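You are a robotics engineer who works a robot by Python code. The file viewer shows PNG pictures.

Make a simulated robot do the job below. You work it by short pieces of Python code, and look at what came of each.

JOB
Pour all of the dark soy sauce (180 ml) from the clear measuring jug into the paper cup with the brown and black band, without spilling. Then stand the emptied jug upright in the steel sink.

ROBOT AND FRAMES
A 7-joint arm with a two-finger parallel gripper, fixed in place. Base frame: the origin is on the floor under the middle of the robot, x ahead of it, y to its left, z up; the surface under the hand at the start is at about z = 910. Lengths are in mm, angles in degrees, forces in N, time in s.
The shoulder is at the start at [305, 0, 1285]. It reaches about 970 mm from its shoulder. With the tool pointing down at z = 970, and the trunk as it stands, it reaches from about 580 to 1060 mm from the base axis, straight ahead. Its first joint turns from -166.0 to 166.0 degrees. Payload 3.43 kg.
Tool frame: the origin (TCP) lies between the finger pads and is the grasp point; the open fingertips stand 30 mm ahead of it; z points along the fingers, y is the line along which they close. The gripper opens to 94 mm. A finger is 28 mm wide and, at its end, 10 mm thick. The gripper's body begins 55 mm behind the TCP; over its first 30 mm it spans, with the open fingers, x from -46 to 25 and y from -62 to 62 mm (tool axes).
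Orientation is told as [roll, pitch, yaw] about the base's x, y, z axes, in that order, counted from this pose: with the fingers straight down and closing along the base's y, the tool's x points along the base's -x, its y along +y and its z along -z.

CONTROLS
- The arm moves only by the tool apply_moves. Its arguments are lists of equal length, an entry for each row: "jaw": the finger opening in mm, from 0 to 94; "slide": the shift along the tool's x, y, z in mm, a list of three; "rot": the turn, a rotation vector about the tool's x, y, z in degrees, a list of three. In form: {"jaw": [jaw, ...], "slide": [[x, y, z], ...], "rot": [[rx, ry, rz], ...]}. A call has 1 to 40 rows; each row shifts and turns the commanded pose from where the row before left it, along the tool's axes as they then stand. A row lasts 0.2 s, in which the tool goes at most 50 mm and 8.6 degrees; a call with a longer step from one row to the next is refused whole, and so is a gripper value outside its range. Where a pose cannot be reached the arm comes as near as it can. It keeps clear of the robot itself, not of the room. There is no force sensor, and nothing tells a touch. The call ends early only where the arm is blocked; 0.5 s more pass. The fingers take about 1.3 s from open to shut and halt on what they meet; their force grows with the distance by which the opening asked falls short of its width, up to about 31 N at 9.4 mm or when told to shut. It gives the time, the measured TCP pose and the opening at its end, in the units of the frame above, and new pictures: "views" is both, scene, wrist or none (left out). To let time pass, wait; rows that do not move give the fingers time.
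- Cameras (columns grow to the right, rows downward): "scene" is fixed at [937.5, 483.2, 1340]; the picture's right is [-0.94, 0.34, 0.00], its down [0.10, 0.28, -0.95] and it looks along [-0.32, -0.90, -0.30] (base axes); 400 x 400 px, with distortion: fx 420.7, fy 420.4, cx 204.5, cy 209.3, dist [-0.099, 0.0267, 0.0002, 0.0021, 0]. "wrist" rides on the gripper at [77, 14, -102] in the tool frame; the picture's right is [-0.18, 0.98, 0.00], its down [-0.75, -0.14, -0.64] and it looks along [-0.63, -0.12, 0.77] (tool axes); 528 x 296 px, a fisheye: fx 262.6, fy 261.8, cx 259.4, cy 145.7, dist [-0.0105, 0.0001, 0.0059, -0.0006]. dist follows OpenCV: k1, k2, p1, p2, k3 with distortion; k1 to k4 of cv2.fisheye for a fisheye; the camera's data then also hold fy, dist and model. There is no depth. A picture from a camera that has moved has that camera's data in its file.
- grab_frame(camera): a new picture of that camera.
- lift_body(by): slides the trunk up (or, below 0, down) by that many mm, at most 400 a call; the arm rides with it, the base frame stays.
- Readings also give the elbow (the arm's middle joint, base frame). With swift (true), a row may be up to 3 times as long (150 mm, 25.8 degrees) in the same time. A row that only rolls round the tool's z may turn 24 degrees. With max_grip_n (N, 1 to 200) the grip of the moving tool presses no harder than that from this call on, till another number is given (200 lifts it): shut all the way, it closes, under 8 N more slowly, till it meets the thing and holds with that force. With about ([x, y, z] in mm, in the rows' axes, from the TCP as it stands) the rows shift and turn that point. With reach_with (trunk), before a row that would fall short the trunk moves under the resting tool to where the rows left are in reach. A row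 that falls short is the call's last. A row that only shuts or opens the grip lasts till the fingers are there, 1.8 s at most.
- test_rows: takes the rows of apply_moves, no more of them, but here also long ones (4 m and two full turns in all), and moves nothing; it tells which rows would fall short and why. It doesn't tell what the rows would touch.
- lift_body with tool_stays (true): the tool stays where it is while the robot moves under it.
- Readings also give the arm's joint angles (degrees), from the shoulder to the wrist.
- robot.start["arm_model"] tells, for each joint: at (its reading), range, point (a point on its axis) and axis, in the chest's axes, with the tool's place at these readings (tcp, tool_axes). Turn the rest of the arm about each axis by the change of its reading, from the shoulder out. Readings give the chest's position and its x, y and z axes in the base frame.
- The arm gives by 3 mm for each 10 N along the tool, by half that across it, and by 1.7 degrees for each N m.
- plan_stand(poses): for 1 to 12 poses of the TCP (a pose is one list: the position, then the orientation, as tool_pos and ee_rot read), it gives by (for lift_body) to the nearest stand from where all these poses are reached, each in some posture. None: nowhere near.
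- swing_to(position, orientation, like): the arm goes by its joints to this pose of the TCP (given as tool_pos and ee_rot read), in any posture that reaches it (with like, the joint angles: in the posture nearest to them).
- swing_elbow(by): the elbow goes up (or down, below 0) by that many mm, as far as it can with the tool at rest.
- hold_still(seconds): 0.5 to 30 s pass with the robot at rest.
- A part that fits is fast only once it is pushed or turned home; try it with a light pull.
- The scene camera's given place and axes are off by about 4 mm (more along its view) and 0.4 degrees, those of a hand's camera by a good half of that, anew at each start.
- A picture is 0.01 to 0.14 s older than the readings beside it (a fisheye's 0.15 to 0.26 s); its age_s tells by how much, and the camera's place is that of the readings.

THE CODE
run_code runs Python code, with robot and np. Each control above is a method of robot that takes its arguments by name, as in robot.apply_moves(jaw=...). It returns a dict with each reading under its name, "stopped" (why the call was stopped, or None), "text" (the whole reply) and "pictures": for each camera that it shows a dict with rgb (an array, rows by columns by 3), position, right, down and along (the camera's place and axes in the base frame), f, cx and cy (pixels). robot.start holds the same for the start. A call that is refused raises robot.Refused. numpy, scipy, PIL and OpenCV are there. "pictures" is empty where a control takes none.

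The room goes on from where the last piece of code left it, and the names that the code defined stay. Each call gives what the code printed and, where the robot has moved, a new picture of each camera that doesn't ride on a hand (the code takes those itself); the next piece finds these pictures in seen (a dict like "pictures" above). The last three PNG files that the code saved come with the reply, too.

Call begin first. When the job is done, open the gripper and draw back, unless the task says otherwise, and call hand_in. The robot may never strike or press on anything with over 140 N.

Request:
begin()

```text
The code runs in /workdir/runs/start0.
t: 0.0
tool_pos: [477.6, -328.6, 1252.2]
ee_rot: [0.0, 0.1, -0.1]
gripper_width: 94.0
joint angles: [1.5, 104.2, 69.1, 127.3, -114.1, -97.2, -133.0]
elbow: [692.2, -44.2, 1400.3]
trunk travel left (down, up): [-400.0, 90.0]
chest position: [307.1, -0.1, 1283.9]
chest axes: [[1.0, 0.0, -0.0015], [0.0, 1.0, 0.0003], [0.0015, -0.0003, 1.0]]
at 0 s; pictures: scene
```

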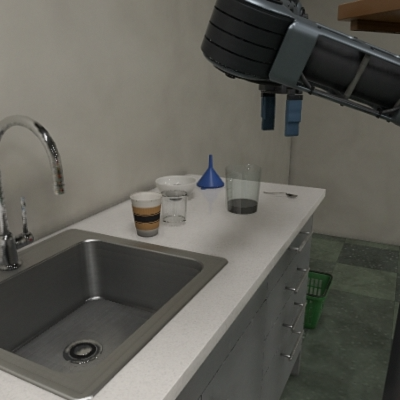

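```python
from PIL import Image
import cv2, json
print({k:(v if k!='pictures' else list(v)) for k,v in robot.start.items()})
def save(p,name,s=2,crop=None):
    a=p['rgb']
    if crop: a=a[crop[1]:crop[3],crop[0]:crop[2]]
    Image.fromarray(a).resize((a.shape[1]*s,a.shape[0]*s),Image.LANCZOS).save(name)
r=robot.grab_frame(camera='wrist')
print({k:v for k,v in r.items() if k!='pictures'})
w=r['pictures']['wrist']
print({k:v for k,v in w.items() if k!='rgb'})
save(w,'w.png',2)
s=robot.grab_frame(camera='scene')['pictures']['scene']
print({k:v for k,v in s.items() if k!='rgb'})
save(s,'s.png',3)
save(s,'s2.png',6,(110,130,310,260))
```

```text
{'stopped': None, 'text': 't: 0.0\ntool_pos: [477.6, -328.6, 1252.2]\nee_rot: [0.0, 0.1, -0.1]\ngripper_width: 94.0\njoint angles: [1.5, 104.2, 69.1, 127.3, -114.1, -97.2, -133.0]\nelbow: [692.2, -44.2, 1400.3]\ntrunk travel left (down, up): [-400.0, 90.0]\nchest position: [307.1, -0.1, 1283.9]\nchest axes: [[1.0, 0.0, -0.0015], [0.0, 1.0, 0.0003], [0.0015, -0.0003, 1.0]]', 't': 0.0, 'tool_pos': [477.6, -328.6, 1252.2], 'ee_rot': [0.0, 0.1, -0.1], 'gripper_width': 94.0, 'joint angles': [1.5, 104.2, 69.1, 127.3, -114.1, -97.2, -133.0], 'elbow': [692.2, -44.2, 1400.3], 'trunk travel left (down, up)': [-400.0, 90.0], 'chest position': [307.1, -0.1, 1283.9], 'chest axes': [[1.0, 0.0, -0.0015], [0.0, 1.0, 0.0003], [0.0015, -0.0003, 1.0]], 'pictures': ['scene', 'wrist'], 'arm_model': {'at': [1.49, 104.24, 69.1, 127.32, -114.08, -97.24, -132.99], 'range': [[-164.0, 164.0], [-84.0, 124.0], [-147.0, 147.0], [2.0, 147.0], [-164.0, 164.0], [-115.0, 115.0], [-172.0, 172.0]], 'point': [[-2.1, 0.3, 101.3], [-1.9, 0.3, 1.3], [115.1, -2.7, 31.2], [383.8, -46.2, 114.5], [333.9, -151.9, 144.6], [169.6, -328.2, 175.0], [169.7, -328.2, 105.0]], 'axis':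 [[0.0015, -0.0003, -1.0], [-0.026, -0.9997, 0.0002], [0.9686, -0.0251, 0.2475], [0.2219, -0.3627, -0.9051], [-0.6766, -0.7256, 0.125], [-0.7315, 0.6818, -0.0018], [0.002, -0.0004, -1.0]], 'slides': [False, False, False, False, False, False, False], 'tcp': [170.0, -328.3, -30.0], 'tool_axes': [[-1.0, -0.0001, -0.002], [-0.0001, 1.0, -0.0004], [0.002, -0.0004, -1.0]]}}
{'stopped': None, 'text': 'taken', 'taken': ''}
{'position': array([ 401.5, -314.6, 1354.3]), 'right': array([1.843e-01, 9.828e-01, 2.000e-04]), 'down': array([ 0.7542, -0.1417,  0.6412]), 'along': array([ 0.6302, -0.118 , -0.7674]), 'f': 262.6, 'cx': 259.4, 'cy': 145.7, 'fy': 261.8, 'dist': array([-0.0105,  0.0001,  0.0059, -0.0006]), 'model': 'fisheye', 'age_s': 0.199}
{'position': array([ 937.5,  483.2, 1340. ]), 'right': array([-0.9405,  0.3397,  0.    ]), 'down': array([ 0.1029,  0.2849, -0.953 ]), 'along': array([-0.3238, -0.8963, -0.3029]), 'f': 420.7, 'cx': 204.5, 'cy': 209.3, 'fy': 420.4, 'dist': array([-0.099 ,  0.0267,  0.0002,  0.0021,  0.    ]), 'model': 'radial', 'age_s': 0.073}
at 0 s; pictures: w.png, s.png, s2.png
```

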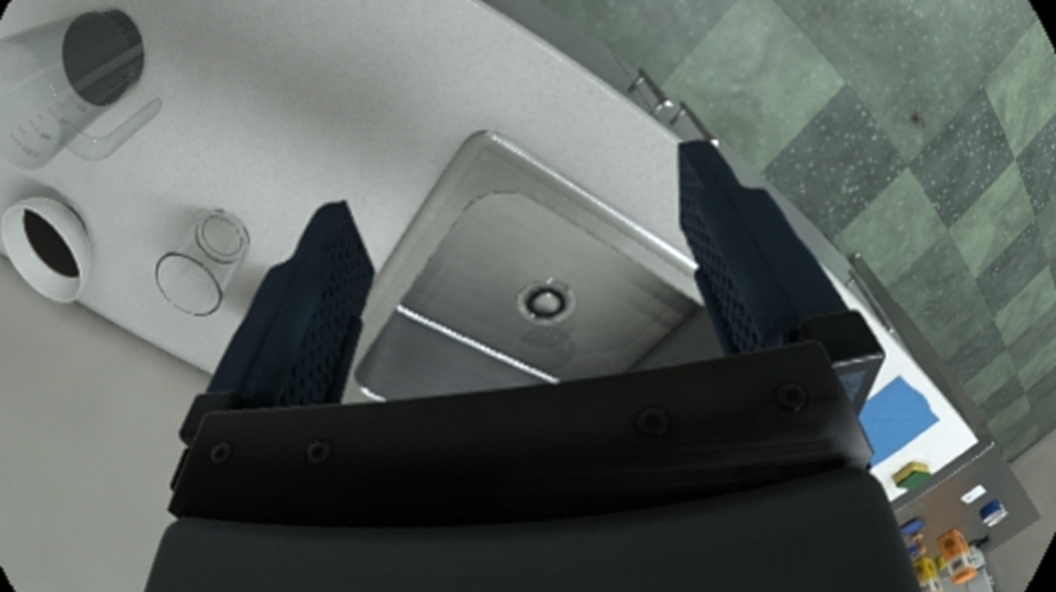

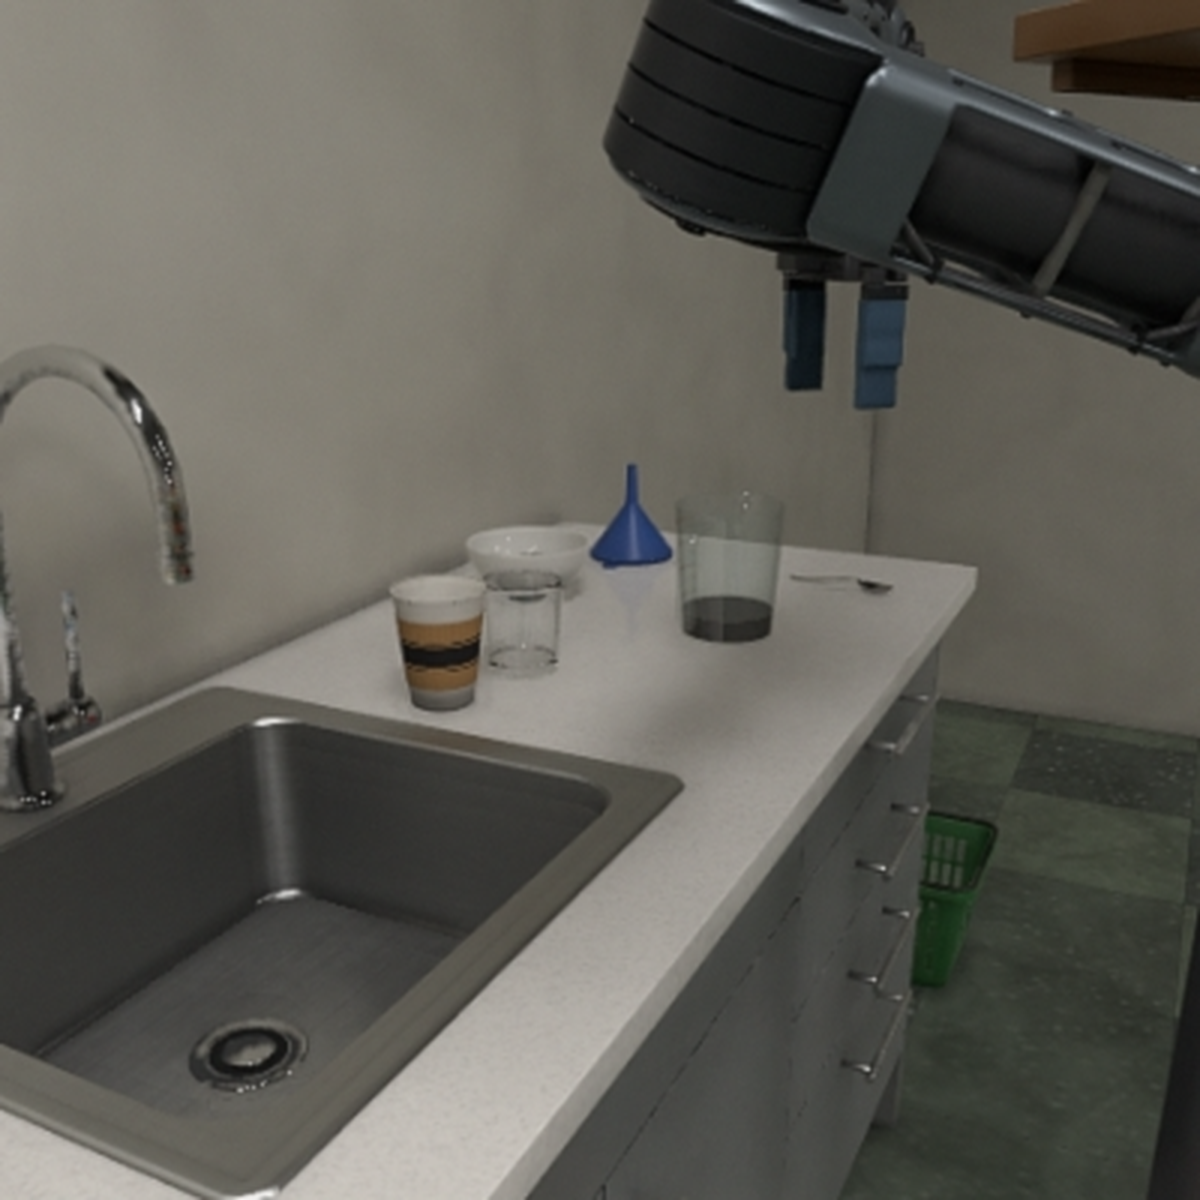

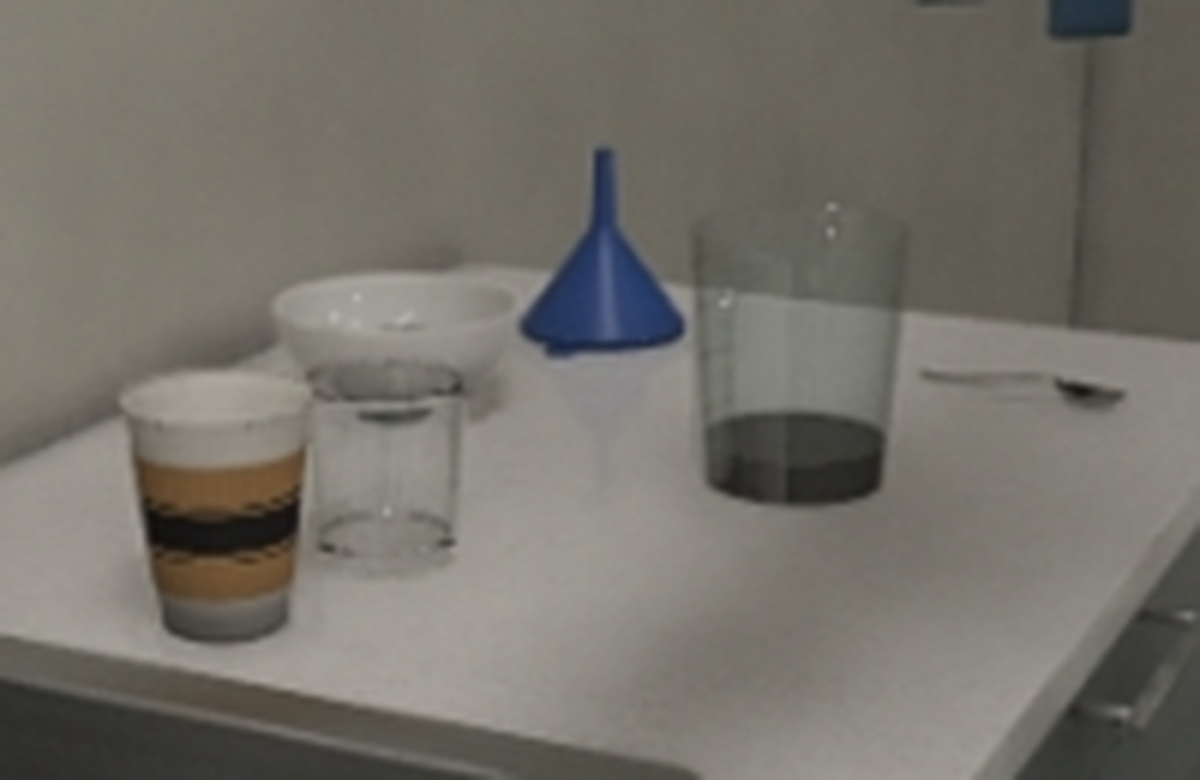

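```python
from scipy.spatial.transform import Rotation as Rot
np.set_printoptions(precision=1,suppress=True,linewidth=150)
def camR(p):
    R=np.array([p['right'],p['down'],p['along']],float)
    u,_,vt=np.linalg.svd(R); return u@vt
def Kof(p): return np.array([[p['f'],0,p['cx']],[0,p.get('fy',p['f']),p['cy']],[0,0,1.]])
def ray(p,uv):
    pt=np.array(uv,float).reshape(-1,1,2)
    if p['model']=='fisheye':
        x=(pt[:,0,0]-p['cx'])/p['f']; y=(pt[:,0,1]-p['cy'])/p['fy']
        td=np.hypot(x,y); th=td.copy(); k=p['dist']
        for i in range(20):
            th=td/(1+k[0]*th**2+k[1]*th**4+k[2]*th**6+k[3]*th**8)
        d=np.stack([np.sin(th)*x/np.maximum(td,1e-9),np.sin(th)*y/np.maximum(td,1e-9),np.cos(th)],1)
    else:
        n=cv2.undistortPoints(pt,Kof(p),np.array(p['dist'],float))[:,0]
        d=np.c_[n,np.ones(len(n))]
    d=d@camR(p); d/=np.linalg.norm(d,axis=1)[:,None]
    return d[0] if np.ndim(uv)==1 else d
def proj(p,P):
    Q=(np.atleast_2d(np.array(P,float))-p['position'])@camR(p).T
    if p['model']=='fisheye':
        r=np.hypot(Q[:,0],Q[:,1]); th=np.arctan2(r,Q[:,2]);k=p['dist']
        td=th*(1+k[0]*th**2+k[1]*th**4+k[2]*th**6+k[3]*th**8)
        o=np.stack([p['cx']+p['f']*td*Q[:,0]/np.maximum(r,1e-9),p['cy']+p['fy']*td*Q[:,1]/np.maximum(r,1e-9)],1)
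    else:
        o=cv2.projectPoints(Q,np.zeros(3),np.zeros(3),Kof(p),np.array(p['dist'],float))[0][:,0]
    return o[0] if np.ndim(P)==1 else o
def onz(p,uv,z=910):
    d=ray(p,uv); o=np.array(p['position'],float)
    return o+d*((z-o[2])/d[...,2])[...,None] if np.ndim(uv)>1 else o+d*(z-o[2])/d[2]
def tri(obs):
    A=np.zeros((3,3));b=np.zeros(3)
    for p,uv in obs:
        d=ray(p,uv);M=np.eye(3)-np.outer(d,d);A+=M;b+=M@np.array(p['position'],float)
    X=np.linalg.solve(A,b)
    return X,[np.round(proj(p,X)-uv,1) for p,uv in obs]
s0=s;w0=w
for n,uv in dict(cup=(442/3,697/3),glass=(522/3,660/3),jug=(727/3,626/3),bowl=(528/3,592/3),funnel=(631/3,552/3),spoon=(875/3,587/3),sinkFR=(684/3,782/3),sinkBR=(215/3,686/3),sinkFL=(270/3,1200/3),edge1=(975/3,570/3),edge2=(500/3,1198/3),back=(560/3,522/3),back2=(100/3,722/3),tap=(25/3,795/3)).items():
    print(n,onz(s,uv))
for n,uv in dict(jug=(103/2,55/2),glass=(222/2,236/2),sinkFR=(480/2,130/2),edge=(480/2,0),edge2=(680/2,135/2)).items():
    print('w',n,onz(w,uv))
print(tri([(s,(248/3,1052/3)),(w,(546/2,301/2))]))
print(tri([(s,(684/3,782/3)),(w,(480/2,130/2))]))
```

```text
cup [ 707.6 -638.8  910. ]
glass [ 605.1 -717.6  910. ]
jug [ 354.8 -752.3  910. ]
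bowl [ 527.5 -963.   910. ]
funnel [  336.8 -1108.3   910. ]
spoon [ 111.  -837.4  910. ]
sinkFR [ 564.7 -380.3  910. ]
sinkBR [ 914.7 -744.6  910. ]
sinkFL [930.7 -10.7 910. ]
edge1 [ -58.7 -865.1  910. ]
edge2 [827.8  22.3 910. ]
back [  373.  -1320.7   910. ]
back2 [1022.6 -680.4  910. ]
tap [1077.2 -531.5  910. ]
w jug [ 376.8 -743.1  910. ]
w glass [ 623.6 -698.5  910. ]
w sinkFR [ 573.  -382.2  910. ]
w edge [ 455.8 -356.8  910. ]
w edge2 [ 607.2 -200.6  910. ]
(array([ 928.8, -370.4,  743.1]), [array([-0.4, -0.3]), array([ 0.1, -0.4])])
(array([ 568.6, -379.7,  912.6]), [array([-1.4, -0.7]), array([ 0.8, -1.9])])
at 0 s; pictures: none, as the robot has not moved
```

```python
R0=np.diag([-1.,1,-1])
def RfromE(e): return Rot.from_euler('xyz',e,degrees=True).as_matrix()@R0
def EfromR(R): return Rot.from_matrix(R@R0.T).as_euler('xyz',degrees=True)
def Rax(z,xh):
    z=np.array(z,float);z/=np.linalg.norm(z);x=np.array(xh,float);x-=z*(x@z);x/=np.linalg.norm(x)
    return np.c_[x,np.cross(z,x),z]
def rv(axis,deg):
    a=np.array(axis,float);return Rot.from_rotvec(a/np.linalg.norm(a)*np.radians(deg)).as_matrix()
class S: pass
st=S(); st.last=robot.start; st.p=np.array(robot.start['tool_pos']); st.R=RfromE(robot.start['ee_rot']); st.jaw=94.
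def upd(r,sync=False):
    st.last=r
    st.mp=np.array(r['tool_pos']); st.mR=RfromE(r['ee_rot'])
    if sync: st.p=st.mp.copy(); st.R=st.mR.copy()
def show(r):
    print('t',r['t'],'pos',r['tool_pos'],'rot',r['ee_rot'],'w',r['gripper_width'],'q',r['joint angles'],'elb',r['elbow'],'chest z',r['chest position'][2],'stopped',r['stopped'])
def rows_for(poses,p=None,R=None):
    p=st.p if p is None else p; R=st.R if R is None else R
    sl=[];ro=[]
    for P,Q in poses:
        sl.append((R.T@(P-p)).tolist()); ro.append(np.degrees(Rot.from_matrix(R.T@Q).as_rotvec()).tolist()); p,R=P,Q
    return sl,ro
def interp(P,Q,p=None,R=None,v=30,w=6,ease=False,n=None):
    p=st.p if p is None else p; R=st.R if R is None else R
    P=np.array(P,float); Q=R if Q is None else Q
    d=Rot.from_matrix(R.T@Q).as_rotvec()
    if n is None:
        n=max(np.linalg.norm(P-p)/v,np.degrees(np.linalg.norm(d))/w,1)
        n=int(np.ceil(n*(1.57 if ease else 1)))
    ts=np.arange(1,n+1)/n
    if ease: ts=(1-np.cos(np.pi*ts))/2
    return [(p+(P-p)*t,R@Rot.from_rotvec(d*t).as_matrix()) for t in ts]
def test(poses):
    sl,ro=rows_for(poses)
    r=robot.test_rows(jaw=[st.jaw]*len(sl),slide=sl,rot=ro); print(r['text']); return r
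def run(poses,jaw=None,views='none',quiet=False,**kw):
    if jaw is not None: st.jaw=float(jaw)
    for i in range(0,len(poses),40):
        ch=poses[i:i+40]; sl,ro=rows_for(ch)
        r=robot.apply_moves(jaw=[st.jaw]*len(sl),slide=sl,rot=ro,views=views,**kw)
        st.p,st.R=ch[-1][0].copy(),ch[-1][1].copy(); upd(r)
        e=np.linalg.norm(st.mp-st.p); ea=np.degrees(Rot.from_matrix(st.mR.T@st.R).magnitude())
        if not quiet: show(r); print('  err',np.round(st.mp-st.p,1),round(ea,2))
        if r['stopped'] or e>12:
            print(r['text']); raise RuntimeError('stopped')
    return r
def go(P,Q=None,v=30,w=6,ease=True,**kw): return run(interp(P,Q,v=v,w=w,ease=ease),**kw)
def wr(): return robot.grab_frame(camera='wrist')['pictures']['wrist']
def sc(): return robot.grab_frame(camera='scene')['pictures']['scene']
upd(robot.start)
test(interp([380,-620,1230],RfromE([0,0,-90]),v=50,w=8))
test(interp([400,-680,1230],RfromE([0,0,-45]),v=50,w=8))
```

```text
every row is in reach
every row is in reach
at 0 s; pictures: scene
```

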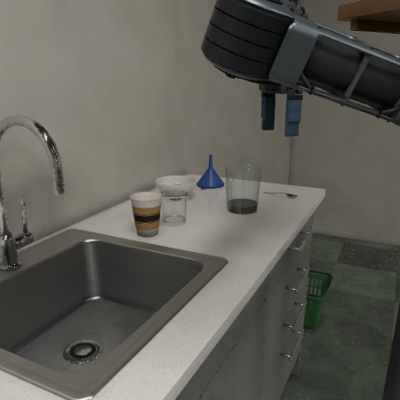

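```python
go([420,-560,1220],RfromE([0,0,-90]),v=45,w=8)
w1=wr(); save(w1,'w.png',2)
go([400,-680,1200],RfromE([0,0,-90]),v=45,w=8)
w2=wr(); save(w2,'w2.png',2)
```

```text
t 4.6 pos [420.5, -560.7, 1222.2] rot [-0.2, 0.3, -90.0] w 94.0 q [35.6, 98.4, 78.4, 91.2, -98.9, -101.5, -38.6] elb [607.4, -260.7, 1352.0] chest z 1285.1 stopped None
  err [ 0.5 -0.7  2.2] 0.36
t 6.2 pos [399.9, -679.8, 1201.5] rot [0.1, -0.1, -90.0] w 94.0 q [53.6, 97.5, 82.5, 60.5, -92.8, -100.2, -24.8] elb [510.7, -345.1, 1344.5] chest z 1283.8 stopped None
  err [-0.1  0.2  1.5] 0.14
at 6 s; pictures: scene, w.png, w2.png
```

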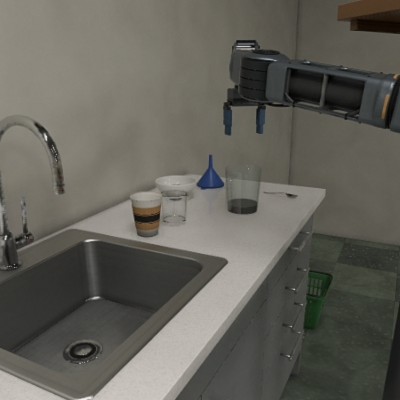

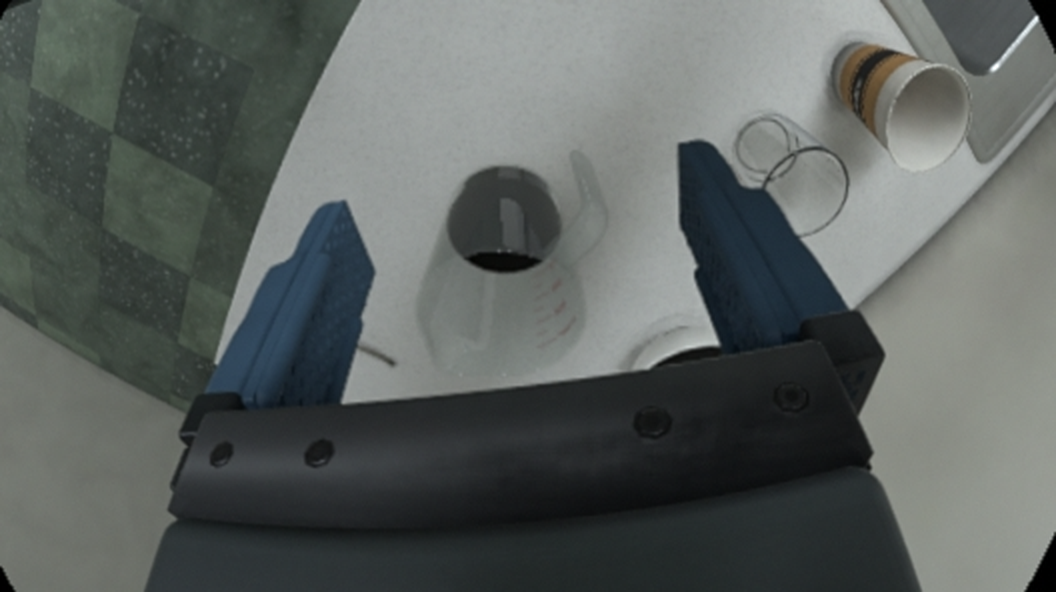

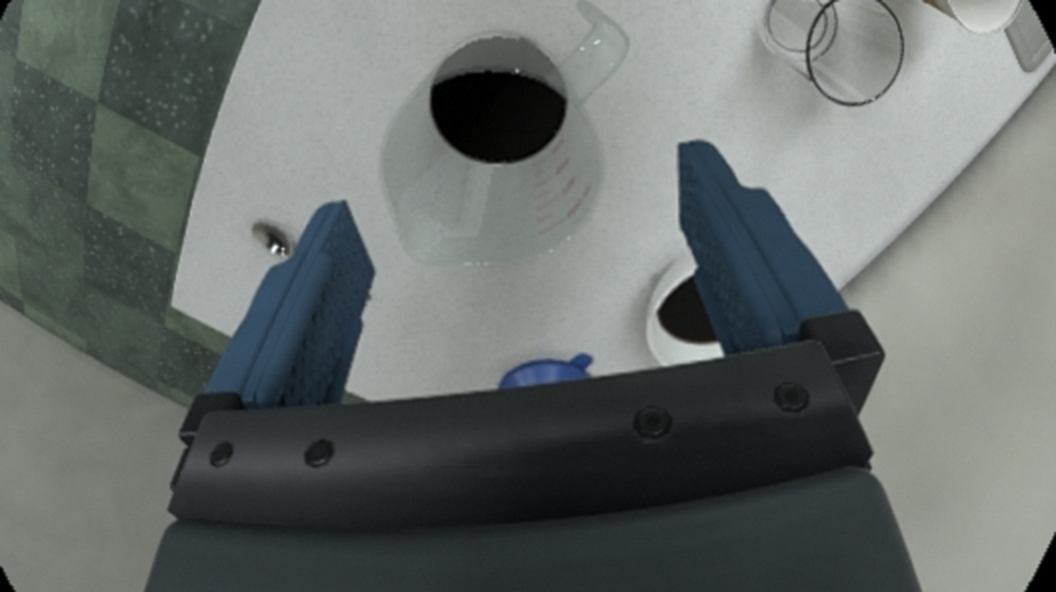

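```python
def enh(p,name,s=4,crop=None,lo=None,hi=None):
    a=p['rgb'].astype(float)
    if crop: a=a[crop[1]:crop[3],crop[0]:crop[2]]
    if lo is None: lo,hi=np.percentile(a,25),np.percentile(a,99.5)
    a=np.clip((a-lo)/(hi-lo),0,1)*255
    Image.fromarray(a.astype(np.uint8)).resize((a.shape[1]*s,a.shape[0]*s),Image.BICUBIC).save(name)
enh(w2,'a.png',7,(180,0,330,150),110,190)
enh(w1,'b.png',7,(190,60,330,200),110,190)
for P,Q in [([340,-640,1170],RfromE([0,0,-40])),([290,-620,1120],rv([0.643,0.766,0],-25)@RfromE([0,0,-40]))]:
    print(EfromR(Q)); test(interp(P,Q,v=45,w=8))
```

```text
[  0.   0. -40.]
every row is in reach
[ -0. -25. -40.]
every row is in reach
at 6 s; pictures: scene, a.png, b.png
```

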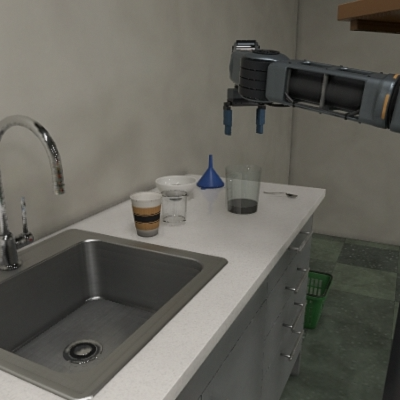

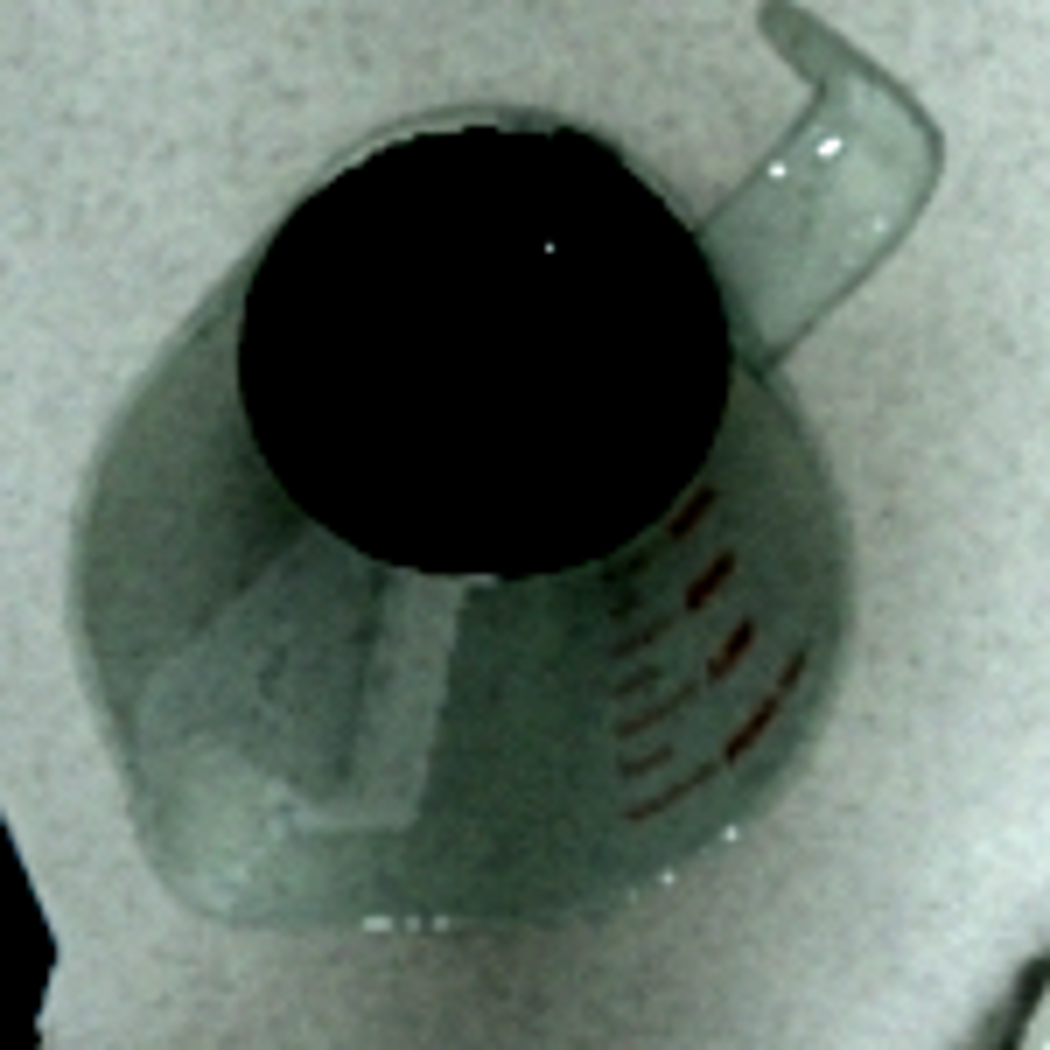

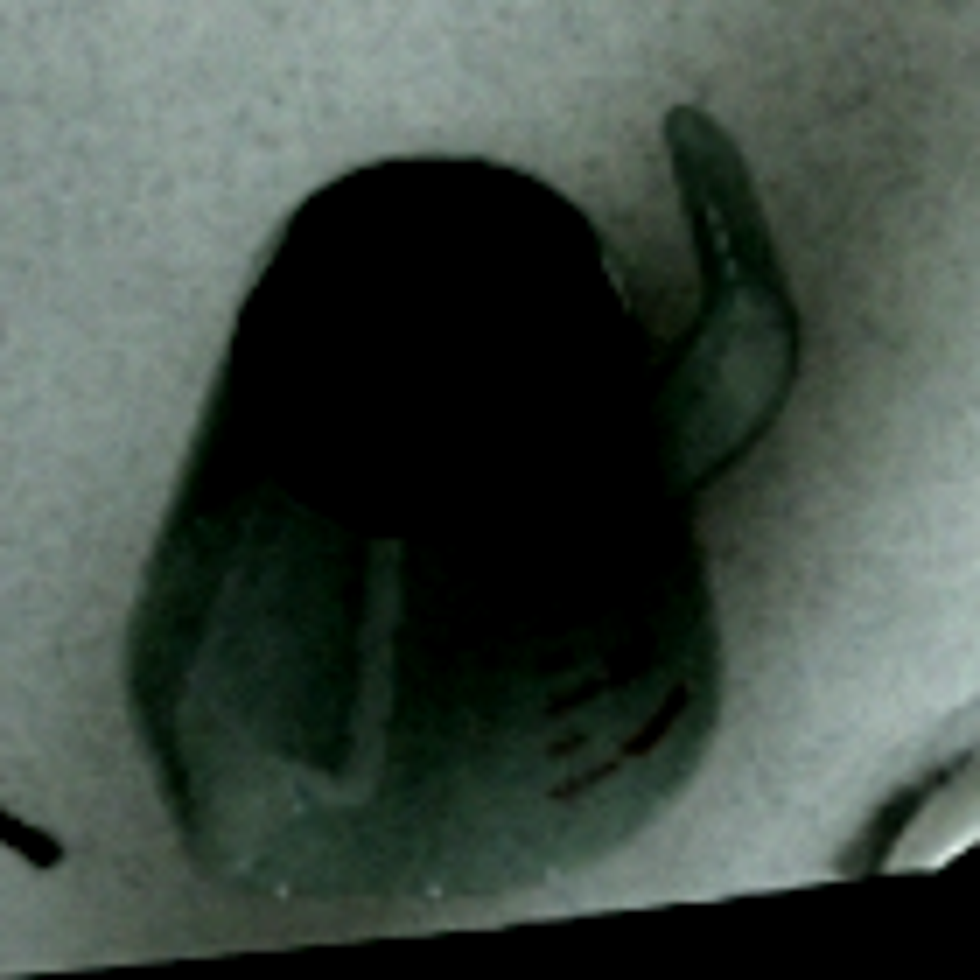

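```python
go([330,-660,1190],RfromE([0,0,-40]),v=45,w=8)
w3=wr(); save(w3,'w.png',2)
go([255,-630,1105],RfromE([0,-35,-40]),v=40,w=7)
w4=wr(); save(w4,'w2.png',2)
```

```text
t 8.6 pos [331.5, -660.4, 1191.3] rot [0.1, -0.1, -40.1] w 94.0 q [54.9, 98.3, 84.5, 69.6, -95.7, -98.1, -85.2] elb [502.9, -347.3, 1348.0] chest z 1281.9 stopped None
  err [ 1.5 -0.4  1.3] 0.17
t 10.6 pos [256.2, -630.8, 1107.8] rot [0.0, -34.9, -39.9] w 94.0 q [61.1, 99.2, 100.8, 95.0, -66.9, -94.1, -116.6] elb [463.4, -369.7, 1344.7] chest z 1283.5 stopped None
  err [ 1.2 -0.8  2.8] 0.14
at 11 s; pictures: scene, w.png, w2.png
```

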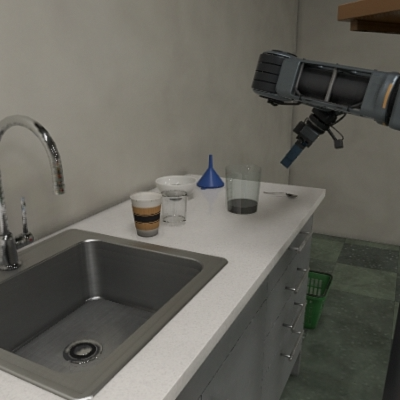

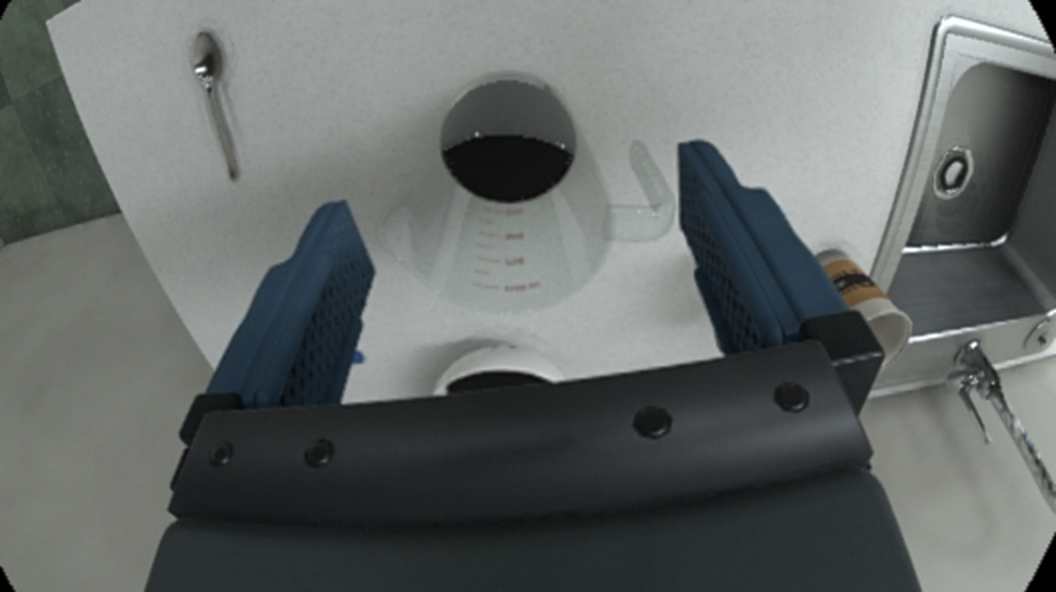

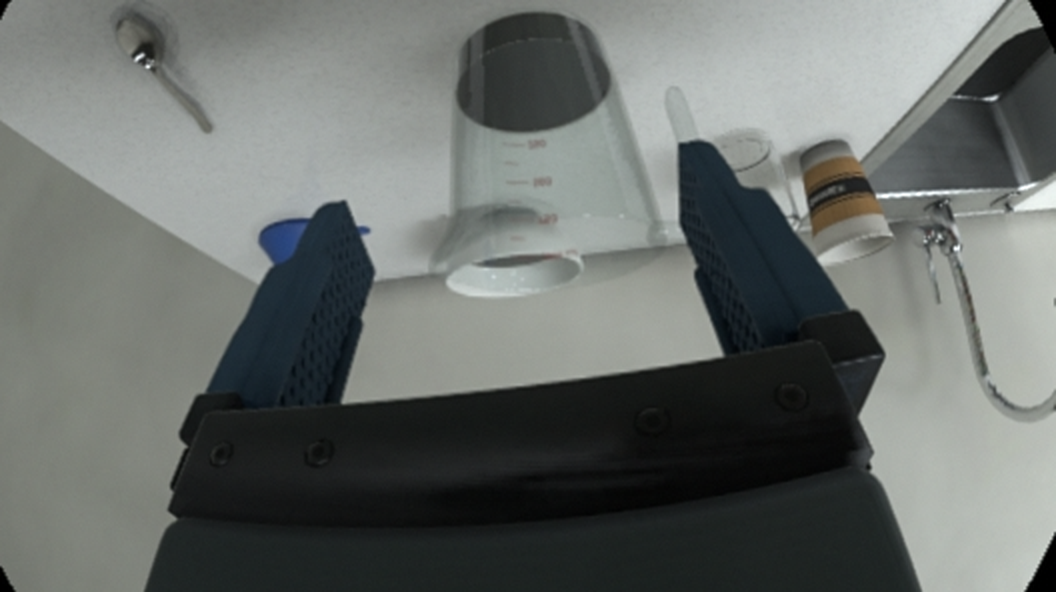

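```python
go(st.p+st.R[:,1]*75+np.array([0,0,-20]),v=40,w=7)
w5=wr(); save(w5,'w.png',2)
enh(w5,'a.png',6,(130,0,340,170),100,190)
enh(w3,'b.png',6,(180,20,350,170),100,190)
```

```text
t 11.9 pos [303.5, -574.8, 1086.4] rot [0.0, -34.9, -39.8] w 94.0 q [51.8, 99.9, 102.5, 108.8, -65.4, -93.3, -122.1] elb [519.9, -335.2, 1344.7] chest z 1280.2 stopped None
  err [ 0.3 -2.3  1.4] 0.22
at 12 s; pictures: scene, w.png, a.png, b.png
```

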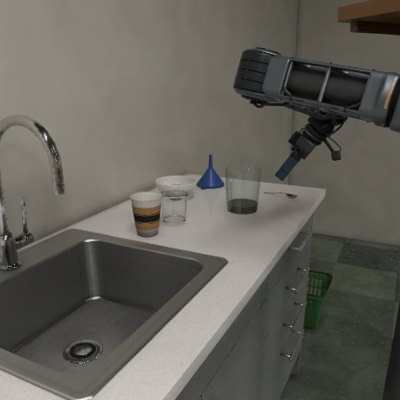

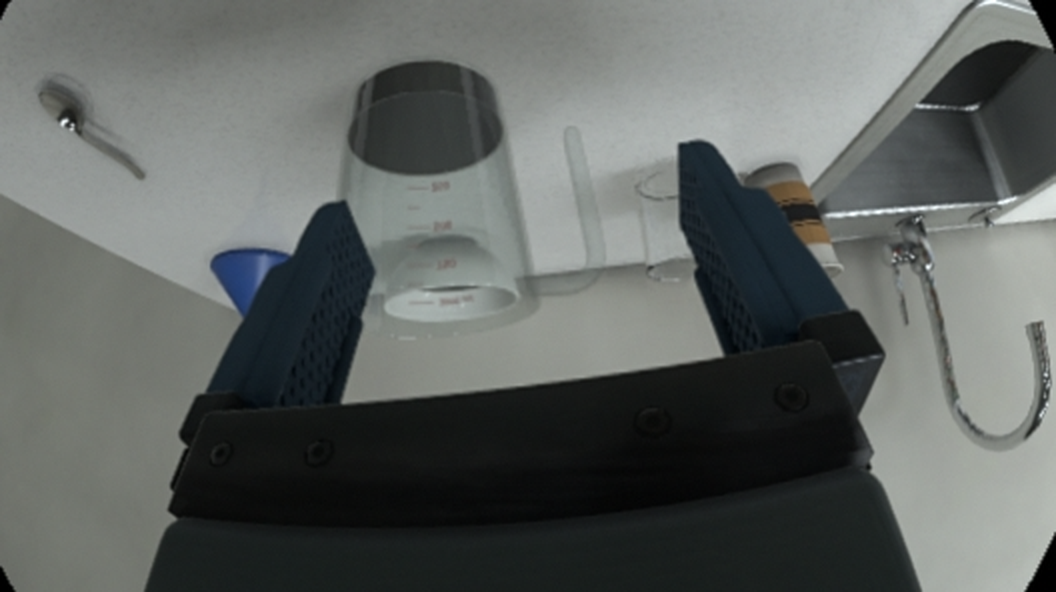

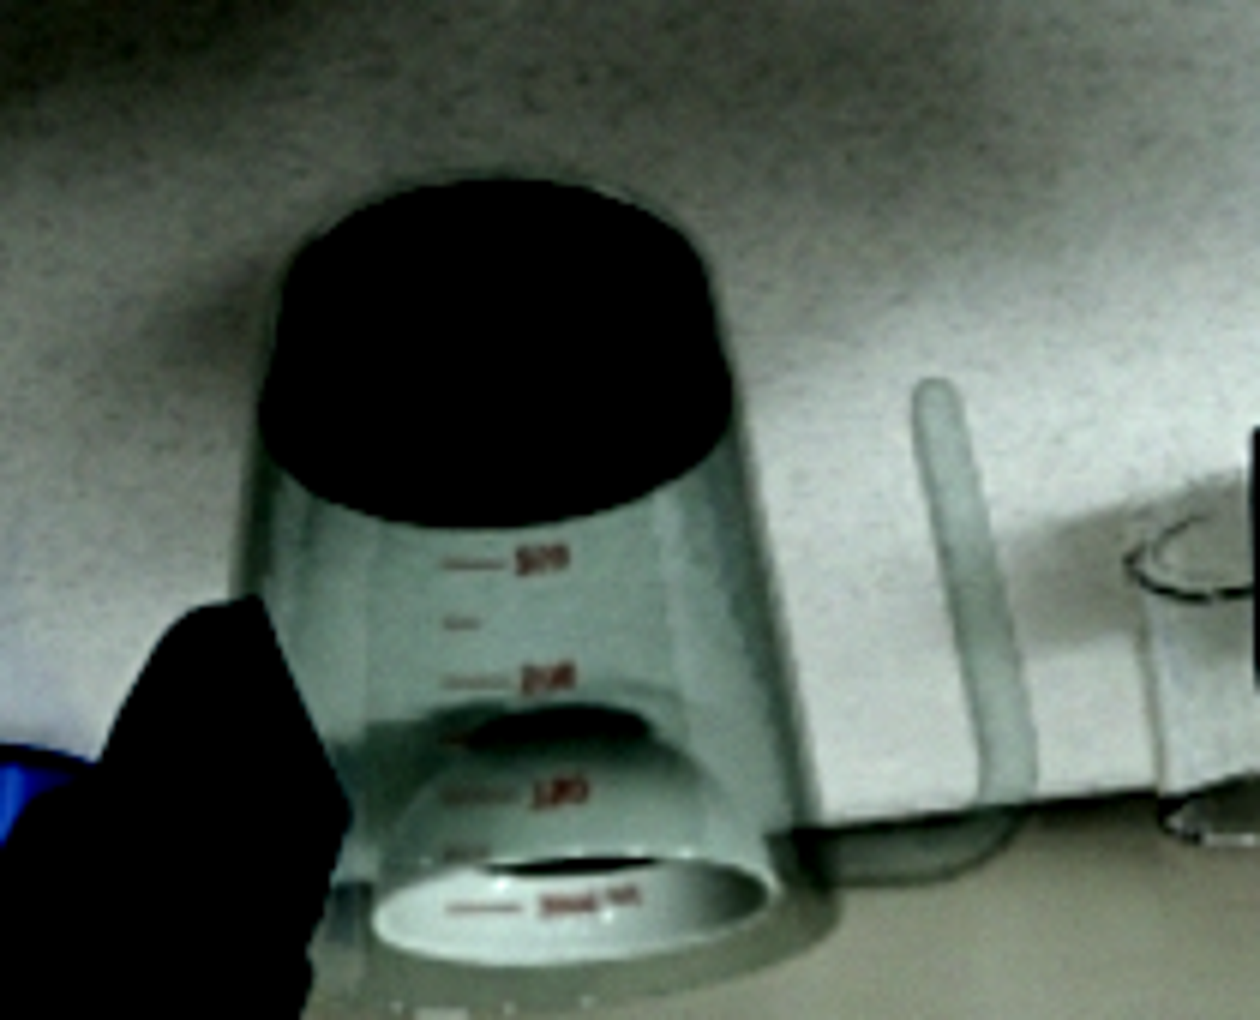

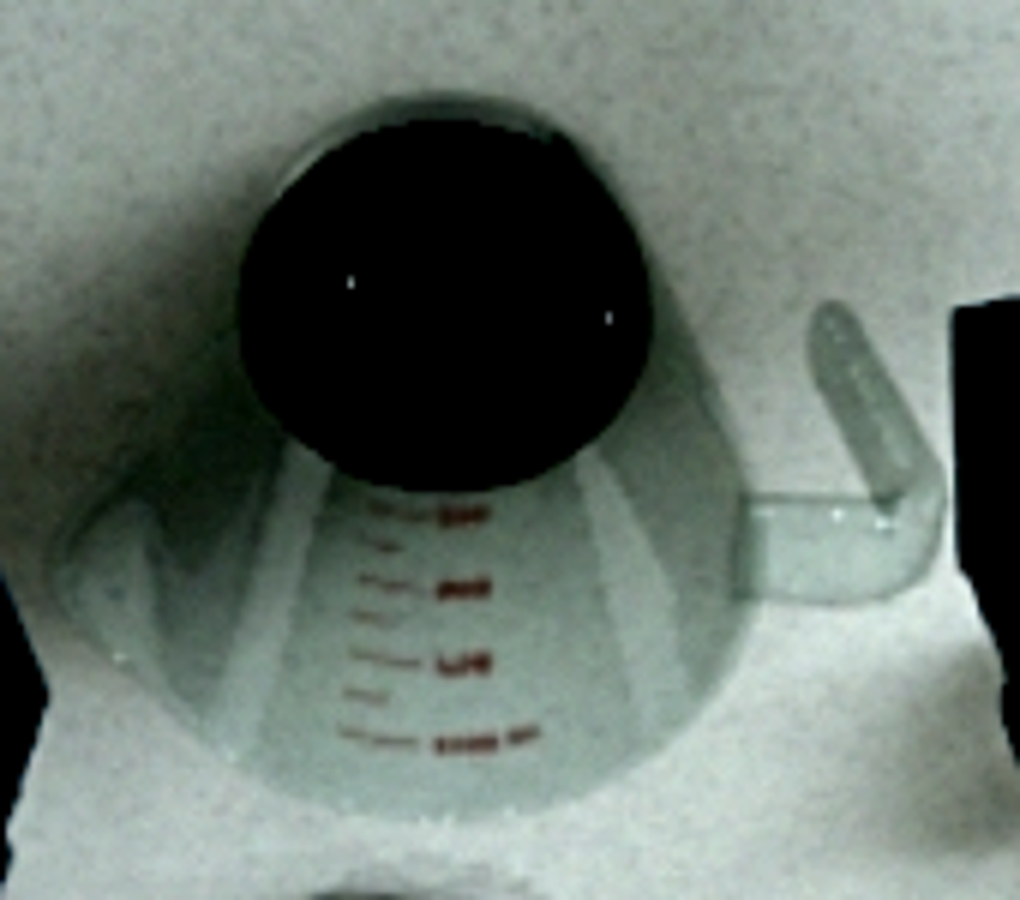

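```python
from scipy.optimize import least_squares
def px(pts,x0,y0,s): return (np.array(pts,float)+0.5)/s-0.5+np.array([x0,y0])
def circ(c,r,z,n=720):
    a=np.linspace(0,2*np.pi,n,endpoint=False); return np.c_[c[0]+r*np.cos(a),c[1]+r*np.sin(a),np.full(n,z)]
def cres(p,pts,c,r,z):
    Q=proj(p,circ(c,r,z,180)).astype(np.float32)
    return [cv2.pointPolygonTest(Q,(float(u),float(v)),True) for u,v in pts]
def fitcirc(obs,x0):
    f=lambda x: np.concatenate([cres(p,pts,x[:2],x[2],x[3]) for p,pts in obs])
    r=least_squares(f,x0,diff_step=1e-4,x_scale=10); return r.x,np.round(r.fun,1)
rim=[(w2,px([(70,580),(85,480),(853,570),(835,680),(780,785),(700,855),(820,440),(770,375)],180,0,7)),
     (w3,px([(440,822),(600,787),(700,705),(755,600),(300,790)],180,20,6)),
     (w5,px([(480,1017),(650,995),(780,955),(840,905)],130,0,6)),
     (w1,px([(720,680),(690,780),(610,850),(128,660)],190,60,7))]
print('rim',fitcirc(rim,[370,-745,60,1070]))
liq=[(w2,px([(238,360),(280,480),(400,568),(500,580),(620,548),(700,460),(730,360)],180,0,7)),
     (w3,px([(238,310),(280,432),(440,493),(600,437),(653,310)],180,20,6)),
     (w5,px([(258,410),(330,495),(470,528),(640,492),(733,395)],130,0,6))]
print('liq',fitcirc(liq,[370,-745,48,940]))
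print('handle end',tri([(w2,px((778,8),180,0,7)),(w3,px((832,310),180,20,6)),(w5,px((935,385),130,0,6)),(w1,px((685,112),190,60,7)),(w4,(675/2,88/2))]))
print('spout',tri([(w2,px((172,892),180,0,7)),(w3,px((50,580),180,20,6)),(w1,px((215,878),190,60,7)),(w4,(429/2,270/2))]))
```

```text
rim (array([ 377.1, -716.5,   54.5, 1071.8]), array([ -0.5,  -0.4,  -1.6,  -1.1,  -1.3,  -0.9,  -1.9,  -1. ,   1. ,   3.1,   5.4,   5.3,  -0.4,   8.8,   6.8,  -1.1, -11.4,  -2.3,  -0.2,   1.5,
        -1.2]))
liq (array([ 375.5, -725.3,   51.5,  938. ]), array([-0.5, -0.7, -0.7, -0.2, -0.3,  1.1,  1.2,  0.5, -1.8, -0.8, -1.2,  0.3,  1.6,  1.3,  0.3,  0.5, -0.6]))
handle end (array([ 445.7, -661.3,  942.3]), [array([0.9, 0.4]), array([ 0.3, -1. ]), array([ 0.1, -0.2]), array([-0.3,  0.1]), array([-0.3,  0.5])])
spout (array([ 319.1, -767.7, 1056.6]), [array([2.2, 0.8]), array([-0. , -2.6]), array([-0.5, -0.2]), array([-0.4,  1.6])])
at 12 s; pictures: none, as the robot has not moved
```

```python
def cres(p,pts,c,r,z):
    Q=proj(p,circ(c,r,z,360)); T=np.roll(Q,-1,0)-Q; out=[]
    for q in np.array(pts,float):
        t=np.clip(((q-Q)*T).sum(1)/(T*T).sum(1),0,1); D=q-(Q+T*t[:,None]); d=np.hypot(*D.T); i=d.argmin()
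        out.append(d[i]*np.sign(T[i,0]*D[i,1]-T[i,1]*D[i,0]))
    return out
def fitcirc(obs,x0):
    f=lambda x: np.concatenate([cres(p,pts,x[:2],x[2],x[3]) for p,pts in obs])
    r=least_squares(f,x0); return r.x,np.round(r.fun,1)
print(fitcirc(rim,[375,-725,60,1060])); print(fitcirc(liq,[375,-725,50,938]))
def over(p,curves,name,s=4,crop=None,lo=0,hi=255):
    a=p['rgb'].astype(float); x0=y0=0
    if crop: a=a[crop[1]:crop[3],crop[0]:crop[2]]; x0,y0=crop[:2]
    a=(np.clip((a-lo)/(hi-lo),0,1)*255).astype(np.uint8)
    a=cv2.resize(a,None,fx=s,fy=s,interpolation=cv2.INTER_CUBIC)
    for C in curves:
        Q=(np.atleast_2d(proj(p,C))-[x0,y0]+0.5)*s-0.5
        for q in Q:
            if np.all(np.abs(q)<5000): cv2.circle(a,(int(round(q[0])),int(round(q[1]))),1 if len(Q)>3 else 3,(255,0,0) if len(Q)>3 else (255,255,0),-1)
    if name: Image.fromarray(a).save(name)
    return a
x,_=fitcirc(rim,[375,-725,60,1060]); y,_=fitcirc(liq,[375,-725,50,938])
cv=[circ(x[:2],x[2],x[3],90),circ(y[:2],y[2],y[3],90),circ(y[:2],y[2]-2,912,90)]
over(w5,cv,'a.png',5,(130,0,340,180),60,190)
over(w3,cv,'b.png',5,(180,20,350,170),60,190)
over(s0,cv,'c.png',12,(210,155,275,225),20,190)
```

```text
(array([ 375.4, -724.9,   59.6, 1055.5]), array([ 0.1,  0.1, -0.4, -0.9, -0.5, -0.7, -0. , -0.8,  1.5,  1.4,  0.1, -0.2,  0.5,  0.3, -0.4, -1.1,  1.4, -0.1,  0.2, -0.1, -0.6]))
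(array([ 375.5, -725.3,   51.5,  938. ]), array([ 0.5,  0.7,  0.7,  0.2,  0.3, -1.1, -1.2, -0.5,  1.8,  0.8,  1.1, -0.3, -1.6, -1.3, -0.3, -0.5,  0.6]))
at 12 s; pictures: a.png, b.png, c.png
```

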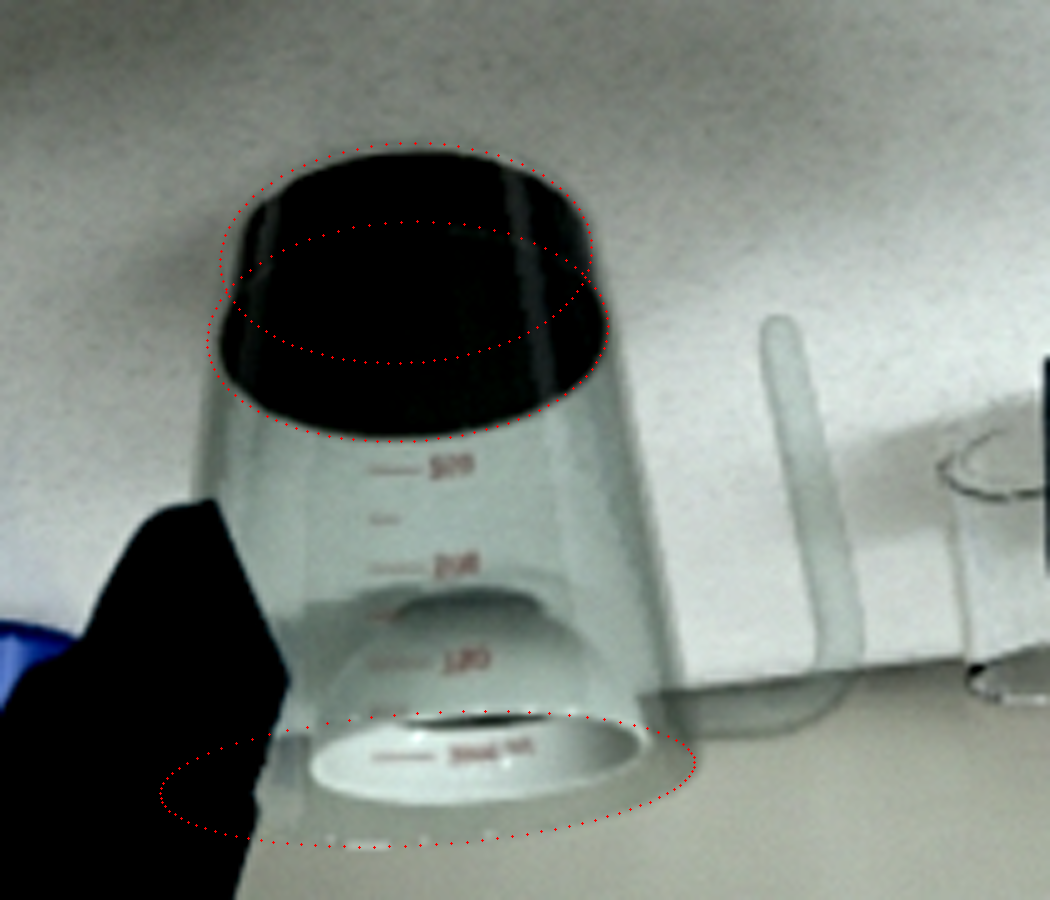

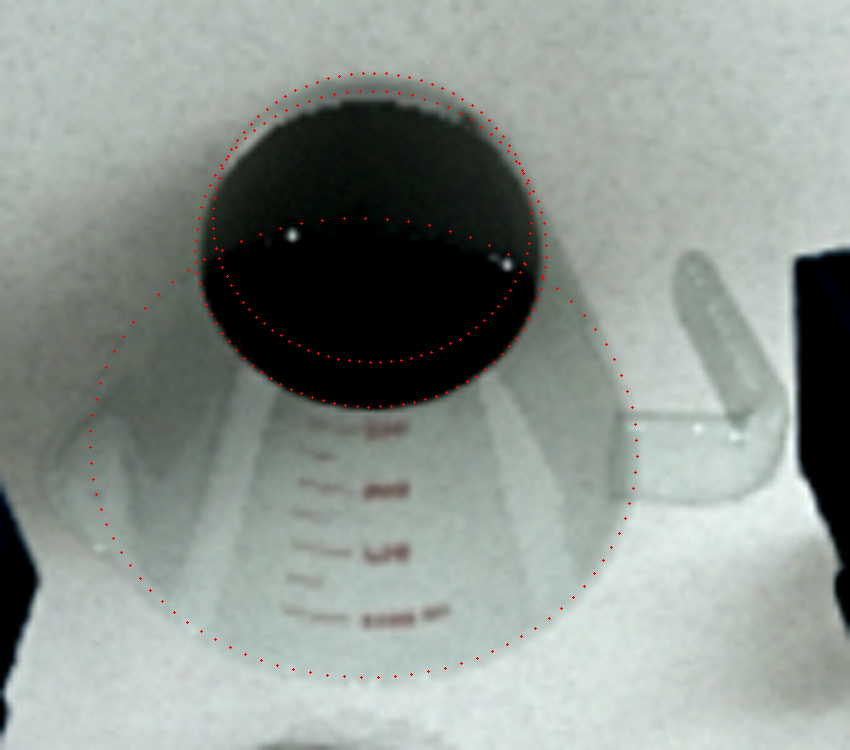

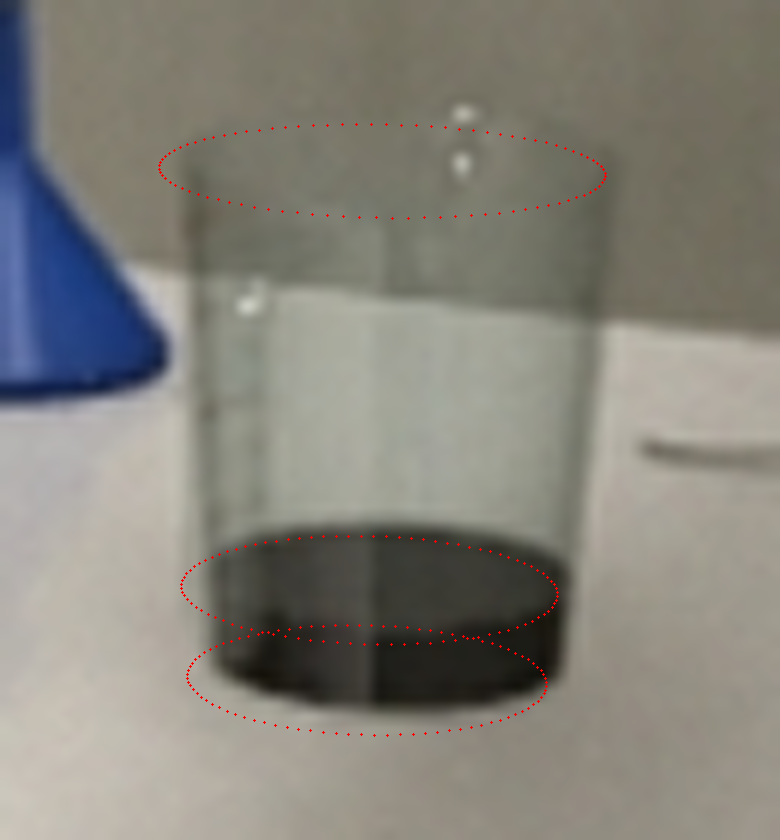

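```python
JC=np.array([374.5,-723.5,0]); az=np.radians(40.5); hr=np.array([np.cos(az),np.sin(az),0]); ht=np.array([np.sin(az),-np.cos(az),0])
def onplane(p,uv,P0,n):
    d=ray(p,uv);o=np.array(p['position'],float); return o+d*((P0-o)@n)/(d@n)
for nm,pts in dict(inner=[(912,410),(945,600),(978,770),(978,805)],outer=[(960,400),(1000,590),(1035,770)],top=[(830,885),(930,882),(1000,850),(1030,805)],wall=[(735,350),(770,560),(815,810)]).items():
    print(nm,[ (round((X-JC)@hr,1),round(X[2],1)) for X in [onplane(w5,q,JC,ht) for q in px(pts,130,0,6)]])
print('tap tip',tri([(s0,(178/3,582/3)),(w5,(1036/2,322/2))]))
print('tap top',tri([(s0,(55/3,360/3)),(w5,(1000/2,443/2)),(w4,(1030/2,414/2))]))
print('tap base',tri([(s0,(25/3,795/3)),(w5,(912/2,222/2)),(w3,(970/2,352/2))]))
go([330,-580,1200],RfromE([0,0,-40]),v=45,w=8)
go([600,-540,1190],RfromE([0,0,-40]),v=45,w=8)
w6=wr(); save(w6,'w.png',2)
go([680,-600,1160],RfromE([0,0,-70]),v=45,w=8)
w7=wr(); save(w7,'w2.png',2)
```

```text
inner [(np.float64(88.7), np.float64(947.9)), (np.float64(89.0), np.float64(993.2)), (np.float64(90.2), np.float64(1029.5)), (np.float64(89.2), np.float64(1036.5))]
outer [(np.float64(99.3), np.float64(946.0)), (np.float64(100.4), np.float64(991.8)), (np.float64(101.3), np.float64(1030.5))]
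top [(np.float64(59.4), np.float64(1049.3)), (np.float64(78.1), np.float64(1050.6)), (np.float64(92.1), np.float64(1045.8)), (np.float64(99.2), np.float64(1037.4))]
wall [(np.float64(53.1), np.float64(929.0)), (np.float64(55.3), np.float64(981.1)), (np.float64(58.3), np.float64(1034.5))]
tap tip (array([ 938.8, -375.3, 1116.2]), [array([-0. , -0.1]), array([ 0. , -0.1])])
tap top (array([1005.7, -446.5, 1259.1]), [array([-0. ,  0.7]), array([-0.2,  0.3]), array([0.2, 0.2])])
tap base (array([1074.4, -510.1,  918.1]), [array([-0. ,  0.4]), array([-0. ,  0.8]), array([-0.1, -0.5])])
t 13.8 pos [330.6, -579.8, 1202.0] rot [0.1, 0.1, -40.0] w 94.0 q [44.9, 99.7, 82.8, 90.2, -99.7, -97.1, -96.4] elb [557.9, -306.1, 1356.1] chest z 1284.5 stopped None
  err [0.6 0.2 2. ] 0.14
t 16.3 pos [601.1, -539.0, 1192.6] rot [0.1, 0.0, -40.0] w 94.0 q [22.4, 97.9, 82.7, 82.6, -96.8, -98.2, -66.0] elb [659.3, -186.8, 1346.0] chest z 1282.1 stopped None
  err [1.1 1.  2.6] 0.1
t 18.1 pos [680.6, -599.6, 1161.8] rot [0.0, -0.1, -70.0] w 94.0 q [32.2, 96.6, 86.4, 54.6, -93.3, -96.6, -17.2] elb [623.7, -244.3, 1327.1] chest z 1275.2 stopped None
  err [0.6 0.4 1.8] 0.1
at 18 s; pictures: scene, w.png, w2.png
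```

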